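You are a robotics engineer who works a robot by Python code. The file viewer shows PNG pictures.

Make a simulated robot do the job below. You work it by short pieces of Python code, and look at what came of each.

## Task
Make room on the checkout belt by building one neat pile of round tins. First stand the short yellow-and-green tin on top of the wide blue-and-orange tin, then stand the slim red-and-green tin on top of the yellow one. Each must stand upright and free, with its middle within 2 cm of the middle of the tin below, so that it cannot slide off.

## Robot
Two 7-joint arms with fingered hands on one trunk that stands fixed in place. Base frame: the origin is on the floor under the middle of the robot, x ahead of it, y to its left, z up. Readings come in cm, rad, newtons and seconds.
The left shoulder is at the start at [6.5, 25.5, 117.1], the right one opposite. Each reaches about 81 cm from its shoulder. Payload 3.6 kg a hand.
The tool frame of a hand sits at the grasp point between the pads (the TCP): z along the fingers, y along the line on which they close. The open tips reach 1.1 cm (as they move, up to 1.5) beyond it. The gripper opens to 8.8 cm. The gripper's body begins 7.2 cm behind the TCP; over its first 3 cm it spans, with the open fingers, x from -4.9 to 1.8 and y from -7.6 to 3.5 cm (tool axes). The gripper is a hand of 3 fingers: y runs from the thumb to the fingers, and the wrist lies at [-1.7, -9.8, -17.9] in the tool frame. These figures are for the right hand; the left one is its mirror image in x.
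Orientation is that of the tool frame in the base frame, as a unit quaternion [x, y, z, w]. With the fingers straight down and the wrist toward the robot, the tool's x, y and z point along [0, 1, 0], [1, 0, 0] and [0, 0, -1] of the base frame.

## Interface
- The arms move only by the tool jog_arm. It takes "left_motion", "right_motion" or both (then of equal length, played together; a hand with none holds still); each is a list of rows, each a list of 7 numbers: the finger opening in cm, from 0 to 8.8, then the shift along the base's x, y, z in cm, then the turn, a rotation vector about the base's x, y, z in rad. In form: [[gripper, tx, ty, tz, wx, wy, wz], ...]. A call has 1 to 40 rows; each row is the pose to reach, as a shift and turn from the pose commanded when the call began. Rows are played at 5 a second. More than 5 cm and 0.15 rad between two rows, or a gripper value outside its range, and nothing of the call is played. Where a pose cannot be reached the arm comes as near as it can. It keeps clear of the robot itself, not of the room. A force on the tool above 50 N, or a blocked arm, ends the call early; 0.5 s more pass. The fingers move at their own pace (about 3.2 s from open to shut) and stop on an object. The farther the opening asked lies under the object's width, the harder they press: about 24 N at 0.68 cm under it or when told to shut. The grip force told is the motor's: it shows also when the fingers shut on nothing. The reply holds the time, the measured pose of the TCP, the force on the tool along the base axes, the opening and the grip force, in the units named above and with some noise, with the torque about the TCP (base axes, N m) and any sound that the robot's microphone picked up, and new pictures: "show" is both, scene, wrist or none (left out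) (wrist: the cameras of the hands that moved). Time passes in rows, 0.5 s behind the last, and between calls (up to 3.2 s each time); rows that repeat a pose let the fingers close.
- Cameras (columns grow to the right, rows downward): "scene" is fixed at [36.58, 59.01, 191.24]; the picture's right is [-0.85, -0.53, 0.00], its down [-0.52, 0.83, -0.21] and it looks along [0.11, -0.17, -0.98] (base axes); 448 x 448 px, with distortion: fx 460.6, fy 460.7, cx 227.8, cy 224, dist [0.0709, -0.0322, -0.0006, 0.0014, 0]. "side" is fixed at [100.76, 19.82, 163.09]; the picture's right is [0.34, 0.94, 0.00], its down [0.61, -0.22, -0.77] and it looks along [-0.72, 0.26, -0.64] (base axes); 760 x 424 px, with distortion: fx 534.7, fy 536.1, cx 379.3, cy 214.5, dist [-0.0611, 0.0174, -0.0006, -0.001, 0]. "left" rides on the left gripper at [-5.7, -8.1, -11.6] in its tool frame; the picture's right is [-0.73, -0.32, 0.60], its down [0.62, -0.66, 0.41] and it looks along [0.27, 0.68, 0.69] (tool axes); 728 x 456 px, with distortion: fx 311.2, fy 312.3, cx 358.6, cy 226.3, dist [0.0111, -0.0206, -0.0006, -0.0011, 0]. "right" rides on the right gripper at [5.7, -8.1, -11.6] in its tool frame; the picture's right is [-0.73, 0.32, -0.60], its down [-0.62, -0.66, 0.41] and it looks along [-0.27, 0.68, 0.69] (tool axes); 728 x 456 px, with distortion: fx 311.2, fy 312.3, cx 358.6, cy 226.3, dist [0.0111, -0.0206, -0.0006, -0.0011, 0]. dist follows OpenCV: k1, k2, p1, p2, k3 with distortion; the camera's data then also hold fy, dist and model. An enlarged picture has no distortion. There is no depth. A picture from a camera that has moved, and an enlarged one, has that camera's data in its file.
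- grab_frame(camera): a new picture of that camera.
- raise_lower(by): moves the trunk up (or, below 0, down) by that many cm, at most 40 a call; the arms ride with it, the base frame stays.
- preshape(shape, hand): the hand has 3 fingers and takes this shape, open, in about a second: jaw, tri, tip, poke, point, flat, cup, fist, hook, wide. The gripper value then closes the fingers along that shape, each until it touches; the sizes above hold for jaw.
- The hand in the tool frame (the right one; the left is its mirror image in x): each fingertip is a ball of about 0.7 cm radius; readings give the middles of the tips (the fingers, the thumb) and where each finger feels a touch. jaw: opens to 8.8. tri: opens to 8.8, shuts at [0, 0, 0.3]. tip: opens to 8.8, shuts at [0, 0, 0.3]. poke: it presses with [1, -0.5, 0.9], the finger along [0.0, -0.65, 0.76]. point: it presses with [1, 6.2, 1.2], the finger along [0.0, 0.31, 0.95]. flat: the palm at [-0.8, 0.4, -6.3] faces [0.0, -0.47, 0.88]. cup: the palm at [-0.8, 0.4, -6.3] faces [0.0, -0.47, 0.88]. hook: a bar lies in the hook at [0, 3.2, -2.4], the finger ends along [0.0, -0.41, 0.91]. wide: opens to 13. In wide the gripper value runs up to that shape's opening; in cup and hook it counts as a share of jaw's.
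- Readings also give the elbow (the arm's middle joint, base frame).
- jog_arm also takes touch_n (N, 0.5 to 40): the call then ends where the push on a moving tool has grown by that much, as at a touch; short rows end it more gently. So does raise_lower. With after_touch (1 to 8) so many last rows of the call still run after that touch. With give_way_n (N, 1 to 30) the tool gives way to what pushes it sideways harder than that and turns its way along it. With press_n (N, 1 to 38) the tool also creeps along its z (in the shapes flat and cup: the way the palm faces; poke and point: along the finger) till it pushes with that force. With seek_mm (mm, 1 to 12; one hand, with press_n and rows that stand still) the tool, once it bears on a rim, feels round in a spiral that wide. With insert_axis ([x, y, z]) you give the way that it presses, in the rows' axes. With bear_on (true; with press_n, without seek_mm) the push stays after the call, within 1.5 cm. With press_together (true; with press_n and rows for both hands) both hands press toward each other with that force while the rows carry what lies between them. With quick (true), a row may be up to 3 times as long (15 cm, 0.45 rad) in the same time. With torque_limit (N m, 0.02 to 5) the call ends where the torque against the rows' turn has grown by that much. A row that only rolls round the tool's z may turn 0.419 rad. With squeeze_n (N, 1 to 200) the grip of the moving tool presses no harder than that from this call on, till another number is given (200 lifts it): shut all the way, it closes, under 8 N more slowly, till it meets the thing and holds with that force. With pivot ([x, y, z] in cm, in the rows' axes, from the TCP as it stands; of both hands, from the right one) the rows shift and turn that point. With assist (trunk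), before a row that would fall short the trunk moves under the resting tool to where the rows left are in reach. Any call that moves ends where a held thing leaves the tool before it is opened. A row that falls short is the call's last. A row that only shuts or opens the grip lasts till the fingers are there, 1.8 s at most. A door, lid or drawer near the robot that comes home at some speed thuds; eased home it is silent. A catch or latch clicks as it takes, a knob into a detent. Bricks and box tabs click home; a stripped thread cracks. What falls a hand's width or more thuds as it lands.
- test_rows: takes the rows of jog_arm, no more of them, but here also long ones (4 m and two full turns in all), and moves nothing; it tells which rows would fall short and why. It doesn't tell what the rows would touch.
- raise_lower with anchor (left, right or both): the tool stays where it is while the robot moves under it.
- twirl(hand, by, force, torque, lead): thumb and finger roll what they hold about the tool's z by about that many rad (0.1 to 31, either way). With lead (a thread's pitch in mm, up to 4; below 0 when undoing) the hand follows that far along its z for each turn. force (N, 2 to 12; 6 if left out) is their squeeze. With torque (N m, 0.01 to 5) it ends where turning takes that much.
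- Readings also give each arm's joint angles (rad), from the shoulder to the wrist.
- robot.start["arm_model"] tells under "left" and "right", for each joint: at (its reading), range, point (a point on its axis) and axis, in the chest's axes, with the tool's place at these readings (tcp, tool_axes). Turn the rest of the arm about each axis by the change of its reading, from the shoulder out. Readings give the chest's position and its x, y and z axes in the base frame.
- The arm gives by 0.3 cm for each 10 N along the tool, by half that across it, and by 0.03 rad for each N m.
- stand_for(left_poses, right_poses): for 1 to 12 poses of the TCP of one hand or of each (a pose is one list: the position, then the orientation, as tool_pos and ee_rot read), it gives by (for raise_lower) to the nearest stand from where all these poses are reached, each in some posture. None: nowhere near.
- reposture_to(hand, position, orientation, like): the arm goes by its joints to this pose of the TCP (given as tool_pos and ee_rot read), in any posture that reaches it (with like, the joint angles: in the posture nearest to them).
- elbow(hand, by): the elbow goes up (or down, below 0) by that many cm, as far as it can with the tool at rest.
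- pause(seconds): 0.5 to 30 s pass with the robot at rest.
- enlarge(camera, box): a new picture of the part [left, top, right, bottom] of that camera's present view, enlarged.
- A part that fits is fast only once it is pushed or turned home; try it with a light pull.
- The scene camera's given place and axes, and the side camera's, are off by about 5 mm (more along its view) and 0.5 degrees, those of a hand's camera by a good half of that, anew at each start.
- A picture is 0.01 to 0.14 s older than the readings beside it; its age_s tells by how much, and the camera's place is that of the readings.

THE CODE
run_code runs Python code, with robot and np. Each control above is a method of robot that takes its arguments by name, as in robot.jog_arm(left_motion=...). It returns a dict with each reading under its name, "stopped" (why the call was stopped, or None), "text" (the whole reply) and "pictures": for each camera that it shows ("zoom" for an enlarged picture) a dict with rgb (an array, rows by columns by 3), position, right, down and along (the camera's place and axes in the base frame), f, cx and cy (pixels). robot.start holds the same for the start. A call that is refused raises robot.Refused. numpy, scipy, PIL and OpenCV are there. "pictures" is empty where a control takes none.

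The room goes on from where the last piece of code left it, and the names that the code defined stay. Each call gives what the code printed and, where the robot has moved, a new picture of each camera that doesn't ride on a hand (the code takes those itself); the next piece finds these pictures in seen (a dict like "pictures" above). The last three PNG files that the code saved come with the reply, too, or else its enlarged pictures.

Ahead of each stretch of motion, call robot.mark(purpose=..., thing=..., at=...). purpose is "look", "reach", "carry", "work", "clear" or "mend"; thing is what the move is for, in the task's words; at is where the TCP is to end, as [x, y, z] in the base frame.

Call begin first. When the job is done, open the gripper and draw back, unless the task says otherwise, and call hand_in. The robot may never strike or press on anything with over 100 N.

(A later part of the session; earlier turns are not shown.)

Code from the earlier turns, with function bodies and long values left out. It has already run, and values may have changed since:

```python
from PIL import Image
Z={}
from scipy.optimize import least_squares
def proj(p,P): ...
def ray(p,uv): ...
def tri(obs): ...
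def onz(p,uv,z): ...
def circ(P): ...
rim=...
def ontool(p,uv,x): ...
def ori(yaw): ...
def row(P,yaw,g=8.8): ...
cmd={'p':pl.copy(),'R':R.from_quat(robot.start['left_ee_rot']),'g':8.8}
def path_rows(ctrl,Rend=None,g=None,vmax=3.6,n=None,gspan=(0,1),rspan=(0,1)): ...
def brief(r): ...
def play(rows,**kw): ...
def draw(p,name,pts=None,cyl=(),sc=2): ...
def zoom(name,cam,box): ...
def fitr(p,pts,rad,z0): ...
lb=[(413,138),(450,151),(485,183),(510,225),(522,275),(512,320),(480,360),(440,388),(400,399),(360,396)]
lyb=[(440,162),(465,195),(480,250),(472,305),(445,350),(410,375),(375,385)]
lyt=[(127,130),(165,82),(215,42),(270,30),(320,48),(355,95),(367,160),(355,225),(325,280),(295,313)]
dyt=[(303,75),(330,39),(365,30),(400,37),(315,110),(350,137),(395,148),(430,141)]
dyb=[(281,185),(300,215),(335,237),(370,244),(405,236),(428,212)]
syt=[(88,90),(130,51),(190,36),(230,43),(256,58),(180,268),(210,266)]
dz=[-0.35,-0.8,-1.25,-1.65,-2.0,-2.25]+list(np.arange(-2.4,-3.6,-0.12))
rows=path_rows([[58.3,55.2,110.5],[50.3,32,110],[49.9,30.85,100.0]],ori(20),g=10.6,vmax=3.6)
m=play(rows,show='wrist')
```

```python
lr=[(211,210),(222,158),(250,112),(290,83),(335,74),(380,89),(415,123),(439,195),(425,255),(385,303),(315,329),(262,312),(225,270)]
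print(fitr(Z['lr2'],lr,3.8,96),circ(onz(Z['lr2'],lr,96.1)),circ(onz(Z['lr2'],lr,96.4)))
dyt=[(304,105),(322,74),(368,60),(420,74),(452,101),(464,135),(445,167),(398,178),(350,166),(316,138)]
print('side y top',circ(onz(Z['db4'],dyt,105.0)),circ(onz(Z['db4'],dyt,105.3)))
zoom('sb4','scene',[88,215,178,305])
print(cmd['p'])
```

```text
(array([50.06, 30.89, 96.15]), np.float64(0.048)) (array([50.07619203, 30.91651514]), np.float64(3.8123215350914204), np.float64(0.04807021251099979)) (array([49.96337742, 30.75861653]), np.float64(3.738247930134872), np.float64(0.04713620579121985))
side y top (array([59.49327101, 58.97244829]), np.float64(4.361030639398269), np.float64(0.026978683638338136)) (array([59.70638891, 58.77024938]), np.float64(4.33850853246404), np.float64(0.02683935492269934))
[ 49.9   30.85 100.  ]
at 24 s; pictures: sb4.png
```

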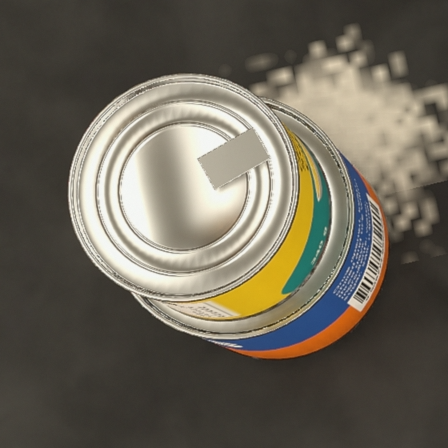

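```python
print(tri([(Z['sb4'],(184,188)),(Z['db4'],(384,119))]))
robot.mark(purpose='reach',thing='slim red-and-green tin',at=[49.8,30.83,94.1])
cmd['p']=np.array([49.8,30.95,99.95])
rows=path_rows([[49.8,30.83,94.1]],vmax=2.0)
rows+=[rows[-1][:],[5.5]+rows[-1][1:]]
m=play(rows,show='wrist')
W7=m['pictures']['left']
zoom('lr3','left',[280,170,580,430])
zoom('dr3','side',[285,270,405,400])
```

```text
(array([ 59.68558489,  58.68803698, 105.15420105]), [np.float64(0.14028592273177656), np.float64(0.14028592273175977)])
time: 26.8
left_tool_pos: [49.69, 30.87, 94.33]
left_ee_rot: [0.576, 0.818, 0.002, -0.001]
left_force: [1.1, -0.7, 1.3]
left_mean force: [0.86, 0.17, 0.21]
left_torque: [0.04, -0.16, 0.03]
left_gripper_width: 7.31
left_finger_force: 24.3
left_shape: wide
left_fingertips: [[-1.03, 4.29, 0.43], [0.94, 4.29, 0.46], [-0.02, -4.33, 0.35]]
left_touch: [[-0.8, 3.88, 0.28], [0.79, 3.85, 0.28], [-0.03, -3.49, -1.95]]
left_joint angles: [-0.757, 2.313, 0.52, 2.159, 0.913, -0.969, 1.868]
left_elbow: [25.4, 47.63, 129.28]
left joints allow a turn about the tool's z of: [0.873, -1.571]
trunk travel left (down, up): [-31.4, 44.3]
chest position: [4.88, 0.09, 117.18]
stopped: None
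at 27 s; pictures: scene, side, lr3.png, dr3.png
```

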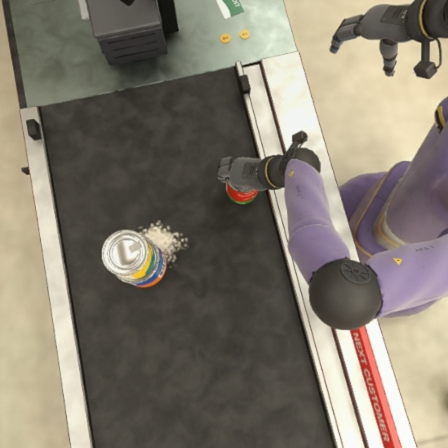

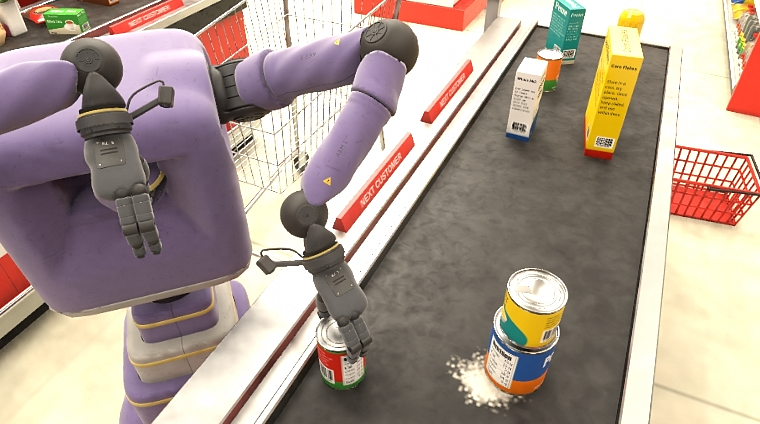

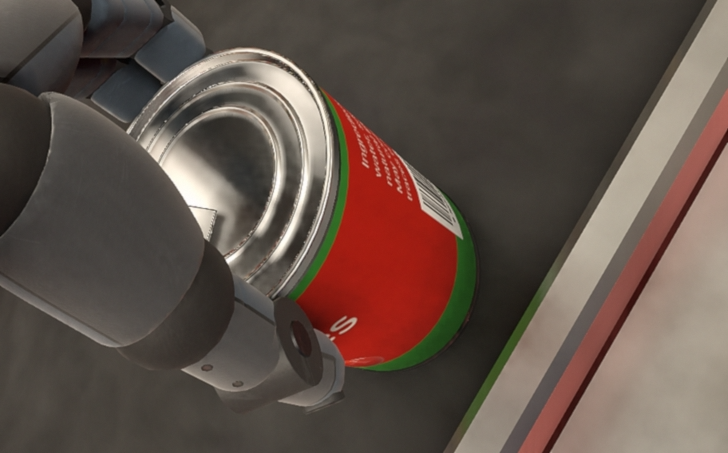

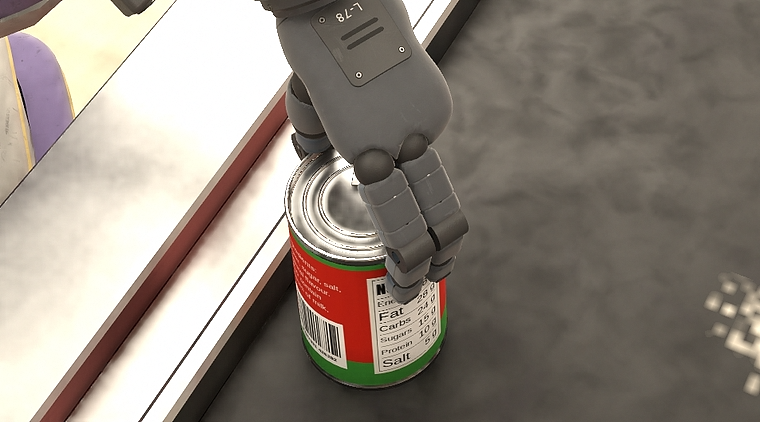

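```python
robot.mark(purpose='carry',thing='slim red-and-green tin',at=[59.3,58.2,114.4])
rows=path_rows([[50,31.3,112],[53.3,41,122],[59.3,58.2,116.9]],ori(30),vmax=3.2)
P=np.array(rows)[:,1:4]+cmd['p'];D=np.linalg.norm(P[:,:2]-[59.55,58.3],axis=1)
print(np.round(np.c_[P,D,P[:,2]-9.1-105.2],1))
t=robot.test_rows(left_motion=rows)['text'];print(t)
assert 'every row is in reach' in t and np.all((P[:,2]-9.1-105.2)[D<12]>2)
m=play(rows,show='wrist')
zoom('lr4','left',[280,170,580,430])
zoom('dr4','side',[470,195,620,385])
zoom('sr4','scene',[72,205,172,305])
```

```text
[[ 49.8  30.8  94.3  29.1 -20. ]
 [ 49.8  30.9  95.   29.1 -19.3]
 [ 49.8  30.9  96.1  29.  -18.2]
 [ 49.9  31.1  97.6  28.9 -16.7]
 [ 50.   31.3  99.5  28.7 -14.8]
 [ 50.1  31.7 101.7  28.2 -12.6]
 [ 50.3  32.3 104.1  27.6 -10.2]
 [ 50.6  33.2 106.7  26.6  -7.6]
 [ 51.1  34.5 109.4  25.3  -4.9]
 [ 51.7  36.2 111.9  23.5  -2.4]
 [ 52.4  38.3 114.1  21.3  -0.2]
 [ 53.2  40.7 115.9  18.7   1.6]
 [ 54.2  43.4 117.2  15.9   2.9]
 [ 55.1  46.1 117.9  13.    3.6]
 [ 56.   48.7 118.2  10.2   3.9]
 [ 56.8  51.1 118.2   7.7   3.9]
 [ 57.6  53.2 118.    5.5   3.7]
 [ 58.2  55.  117.7   3.6   3.4]
 [ 58.7  56.4 117.4   2.1   3.1]
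 [ 59.   57.4 117.1   1.1   2.8]
 [ 59.2  58.  117.    0.4   2.7]
 [ 59.3  58.2 116.9   0.3   2.6]]
every row is in reach
left fingertips at the last pose, as now bent (base frame): [[63.6, 59.5, 116.4], [62.6, 61.2, 116.4], [55.6, 56.0, 116.6]]
time: 32.3
left_tool_pos: [59.44, 58.06, 116.91]
left_ee_rot: [0.502, 0.865, -0.001, -0.002]
left_force: [-0.3, 0.8, -4.5]
left_torque: [-0.05, 0.01, -0.01]
left_gripper_width: 7.26
left_finger_force: 24.0
left_shape: wide
left_fingertips: [[-1.03, 4.29, 0.43], [0.94, 4.29, 0.46], [0.06, -4.22, 0.38]]
left_touch: [[-0.94, 3.98, 0.32], [0.87, 3.76, 0.28], [-0.13, -3.48, -1.84]]
left_joint angles: [-0.578, 2.227, 0.62, 1.037, 1.801, -1.077, 0.476]
left_elbow: [21.38, 49.23, 131.25]
left joints allow a turn about the tool's z of: [0.698, -1.047]
trunk travel left (down, up): [-31.4, 44.3]
chest position: [5.01, 0.3, 117.19]
stopped: None
at 32 s; pictures: scene, side, lr4.png, dr4.png, sr4.png
```

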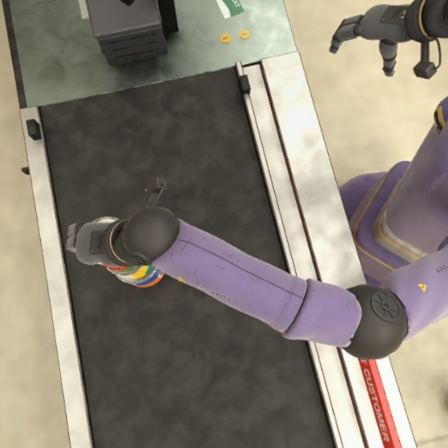

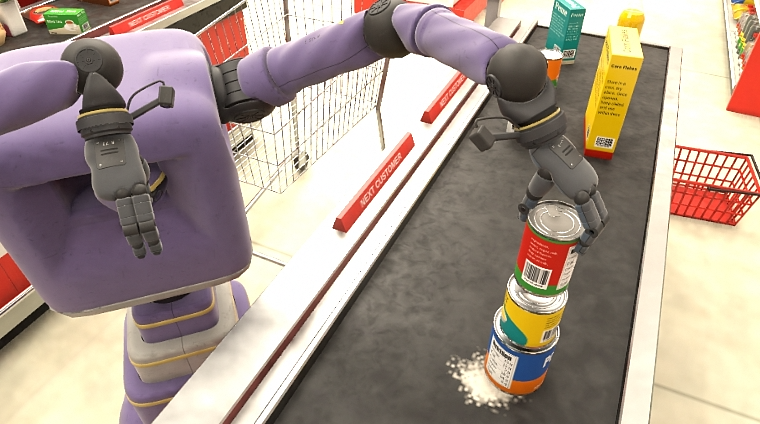

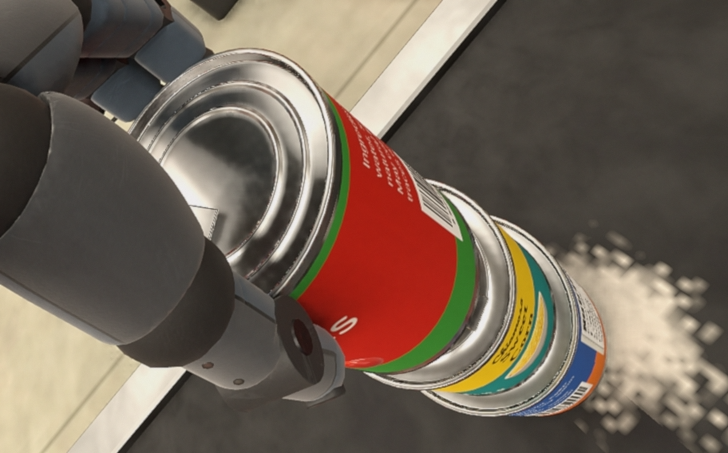

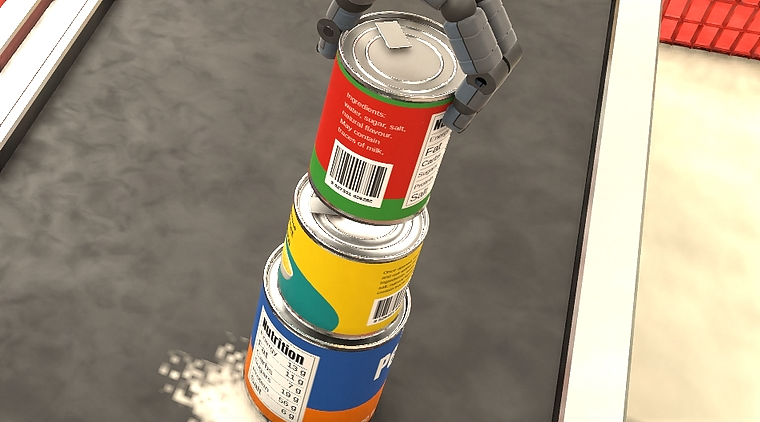

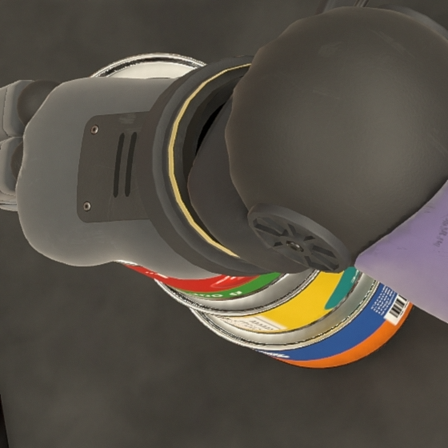

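```python
ly=[(428,179),(460,191),(490,218),(510,255),(516,295),(503,335),(475,368),(440,386),(405,389),(375,380)]
lrb=[(445,193),(468,222),(480,265),(473,310),(448,348),(415,369),(380,375)]
lrt=[(131,130),(165,87),(205,58),(245,47),(290,62),(325,102),(337,155),(328,210),(303,260),(273,297)]
print('wrist ytop',circ(onz(Z['lr4'],ly,105.15)),'rbot',circ(onz(Z['lr4'],lrb,107.8)),'rtop',circ(onz(Z['lr4'],lrt,118.7)))
drb=[(309,178),(322,200),(345,217),(378,225),(405,220),(424,206)]
drt=[(338,48),(352,22),(385,12),(420,18),(347,73),(375,92),(415,100),(445,94)]
print('side rbot',circ(onz(Z['dr4'],drb,107.8)),'rtop',circ(onz(Z['dr4'],drt,118.7)),'ytop',circ(onz(Z['db4'],dyt,105.15)))
```

```text
wrist ytop (array([59.47519514, 58.30618115]), np.float64(4.37284179652486), np.float64(0.03351934437868001)) rbot (array([59.44232447, 58.40927085]), np.float64(3.94814979875399), np.float64(0.016090949812362886)) rtop (array([59.5504354 , 58.22107096]), np.float64(3.790759933276752), np.float64(0.03262940463758847))
side rbot (array([59.58358859, 58.8116592 ]), np.float64(3.7294469746139867), np.float64(0.032340858722951386)) rtop (array([59.73095573, 58.61195761]), np.float64(3.871325590263017), np.float64(0.11396534951569041)) ytop (array([59.59982996, 58.87134884]), np.float64(4.349769585931215), np.float64(0.02690901928051999))
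at 32 s; pictures: none, as the robot has not moved
```

```python
robot.mark(purpose='carry',thing='slim red-and-green tin',at=[59.4,58.1,114.5])
dz=[-0.35,-0.8,-1.25,-1.65,-2.0,-2.25]+list(np.arange(-2.4,-3.6,-0.12))
rows=[[5.5,0,0,float(z),0,0,0] for i,z in enumerate(dz)]
m=play(rows,touch_n=4.0,show='wrist')
zoom('lr5','left',[280,170,580,430])
zoom('dr5','side',[470,195,620,385])
```

```text
time: 34.9
left_tool_pos: [59.36, 58.19, 114.43]
left_ee_rot: [0.502, 0.865, 0.001, 0.0]
left_force: [0.1, 0.3, -2.1]
left_torque: [0.05, -0.04, -0.02]
left_gripper_width: 7.24
left_finger_force: 24.3
left_shape: wide
left_fingertips: [[-1.03, 4.29, 0.43], [0.94, 4.29, 0.46], [0.02, -4.29, 0.35]]
left_touch: [[-0.9, 3.91, 0.28], [0.71, 3.81, 0.28], [0.06, -3.55, -1.85]]
left_joint angles: [-0.586, 2.194, 0.597, 1.1, 1.765, -1.023, 0.524]
left_elbow: [20.92, 49.63, 130.38]
left joints allow a turn about the tool's z of: [0.873, -1.222]
trunk travel left (down, up): [-31.4, 44.3]
chest position: [4.98, 0.27, 117.19]
stopped in row 10 (left hand): the force on the tool changed by as much as was asked; the commanded pose now lies on the row's line, as far along as the tool got
stopped: stopped in row 10 (left hand): the force on the tool changed by as much as was asked; the commanded pose now lies on the row's line, as far along as the tool got
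at 35 s; pictures: scene, side, lr5.png, dr5.png
```

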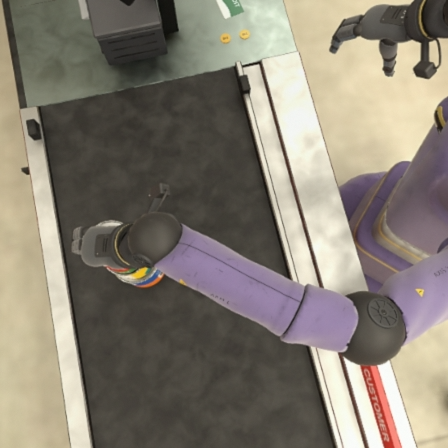

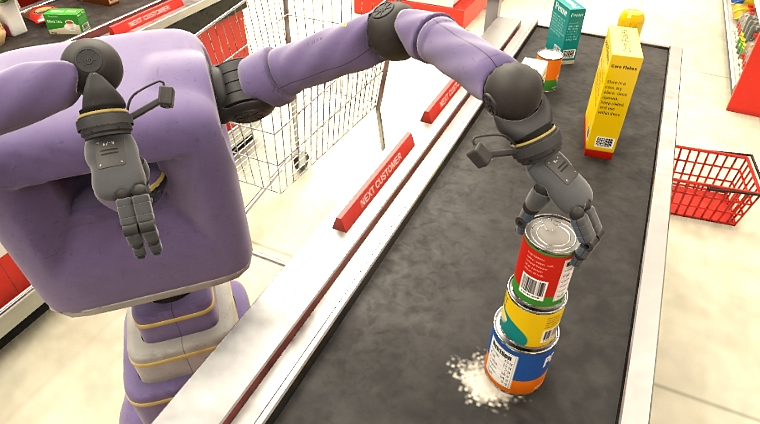

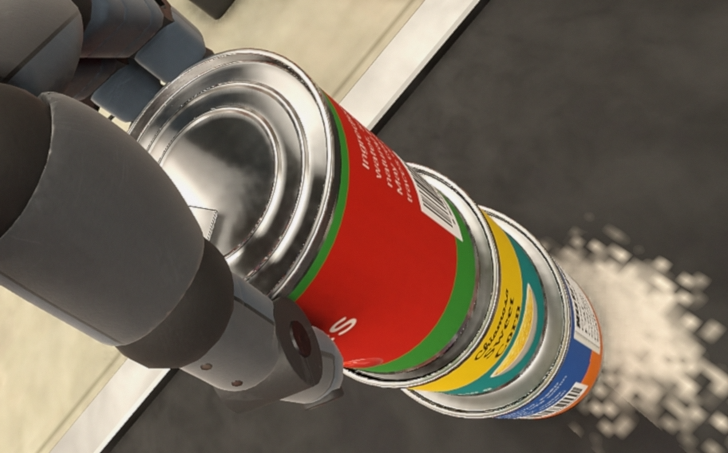

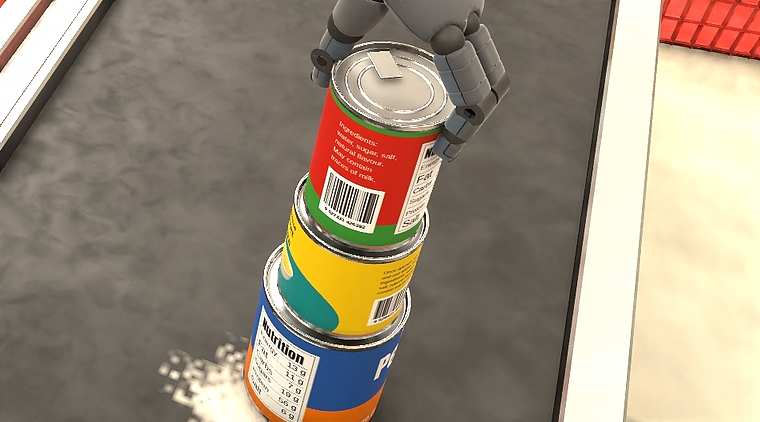

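```python
E=[46,50,123]
robot.mark(purpose='clear',thing='slim red-and-green tin',at=E)
cmd['g']=10.6
x,y,_=cmd['p']
rows=[[10.6,0,0,0,0,0,0]]+path_rows([[x,y,118],[x,y,121.5],[x-3,y-1.8,122.8],E],vmax=3.0)
print(np.round(np.array(rows)[:,1:4]+cmd['p'],1))
t=robot.test_rows(left_motion=rows)['text'];print(t)
assert 'every row is in reach' in t
m=play(rows,show='wrist')
Image.fromarray(m['pictures']['left']['rgb']).save('wend.png')
zoom('dr6','side',[470,205,620,400])
zoom('sr6','scene',[72,205,172,305])
```

```text
[[ 59.4  58.2 114.4]
 [ 59.4  58.2 114.8]
 [ 59.4  58.2 115.9]
 [ 59.3  58.2 117.6]
 [ 59.1  58.  119.9]
 [ 57.7  57.2 121.8]
 [ 55.3  55.7 122.5]
 [ 52.9  54.3 122.7]
 [ 50.7  52.9 122.9]
 [ 48.7  51.7 122.9]
 [ 47.2  50.8 123. ]
 [ 46.3  50.2 123. ]
 [ 46.   50.  123. ]]
every row is in reach
left fingertips at the last pose, as now bent (base frame): [[50.2, 51.3, 122.6], [49.2, 53.0, 122.6], [42.3, 47.9, 122.7]]
time: 39.0
left_tool_pos: [45.83, 49.96, 123.03]
left_ee_rot: [0.502, 0.865, 0.0, 0.0]
left_force: [0.2, -0.7, 0.5]
left_torque: [-0.02, -0.01, -0.01]
left_gripper_width: 10.8
left_finger_force: 0.0
left_shape: wide
left_fingertips: [[-0.99, 6.0, -0.24], [1.0, 6.04, -0.26], [0.02, -6.02, -0.46]]
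left_joint angles: [0.065, 1.995, 0.483, 1.726, 1.595, -1.445, 0.826]
left_elbow: [9.87, 53.31, 131.08]
left joints allow a turn about the tool's z of: [2.094, -1.745]
trunk travel left (down, up): [-31.4, 44.3]
chest position: [4.93, 0.18, 117.09]
stopped: None
at 39 s; pictures: scene, side, wend.png, dr6.png, sr6.png
```

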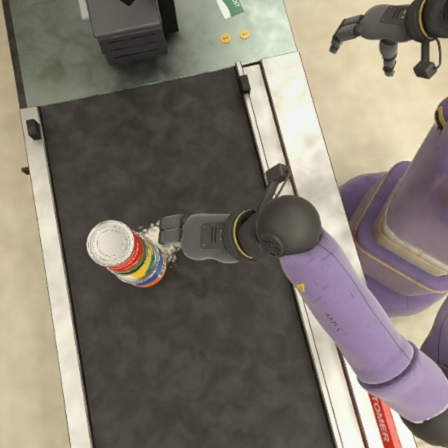

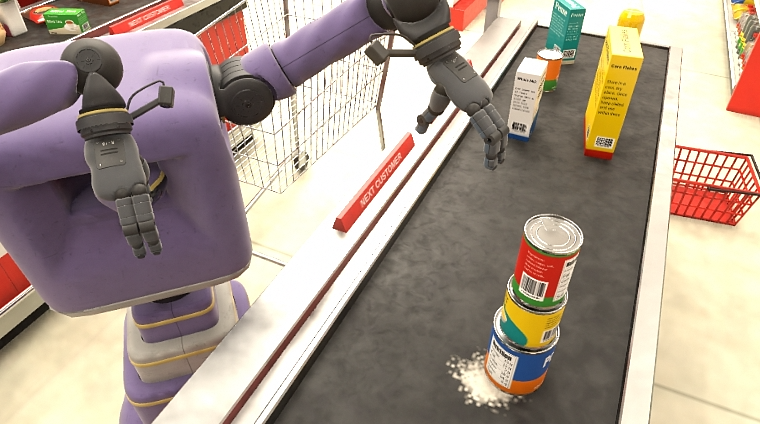

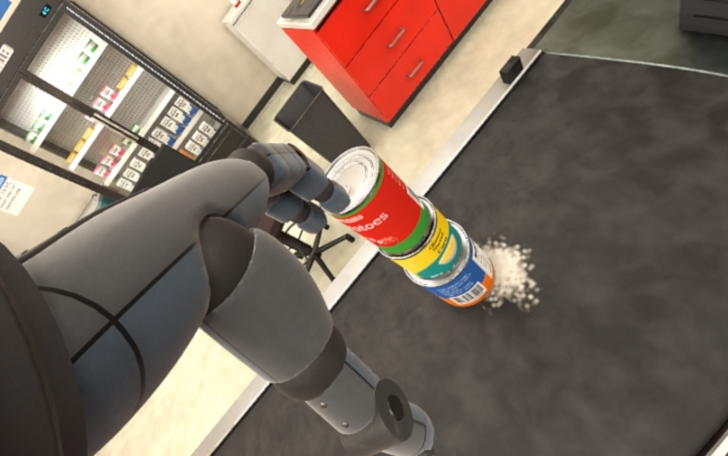

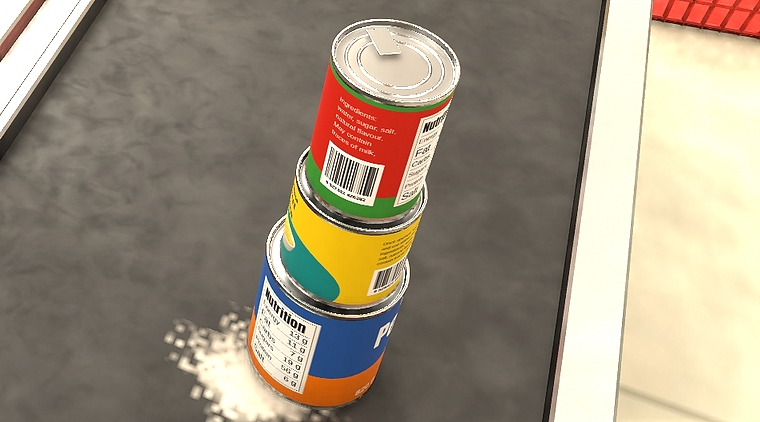

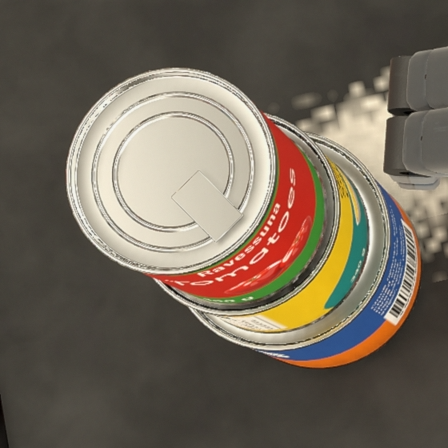

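```python
b=tri([(Z['sb'],(203.5,215.5)),(Z['db'],(383,130))])[0]
yv=tri([(Z['sb4'],(184,188)),(Z['db4'],(384,119))])[0]
rv=tri([(Z['sr6'],(171,171)),(Z['dr6'],(396,62))])[0]
print(b,yv,rv,np.linalg.norm((yv-b)[:2]),np.linalg.norm((rv-yv)[:2]))
draw(Z['dr6'],'fin.png',None,[(*b,5.1),(*yv,4.35),(*rv,3.8)],sc=1)
```

```text
[59.64167181 58.62400438 96.69201334] [ 59.68558489  58.68803698 105.15420105] [ 59.68556466  58.70321215 116.17977443] 0.07764362747897359 0.015175185070870116
at 39 s; pictures: fin.png
```

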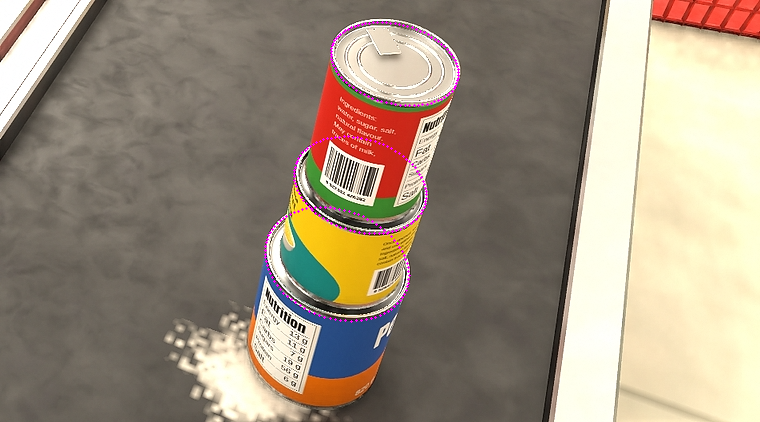

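Request:
hand_in()

```text
Handed in.
```

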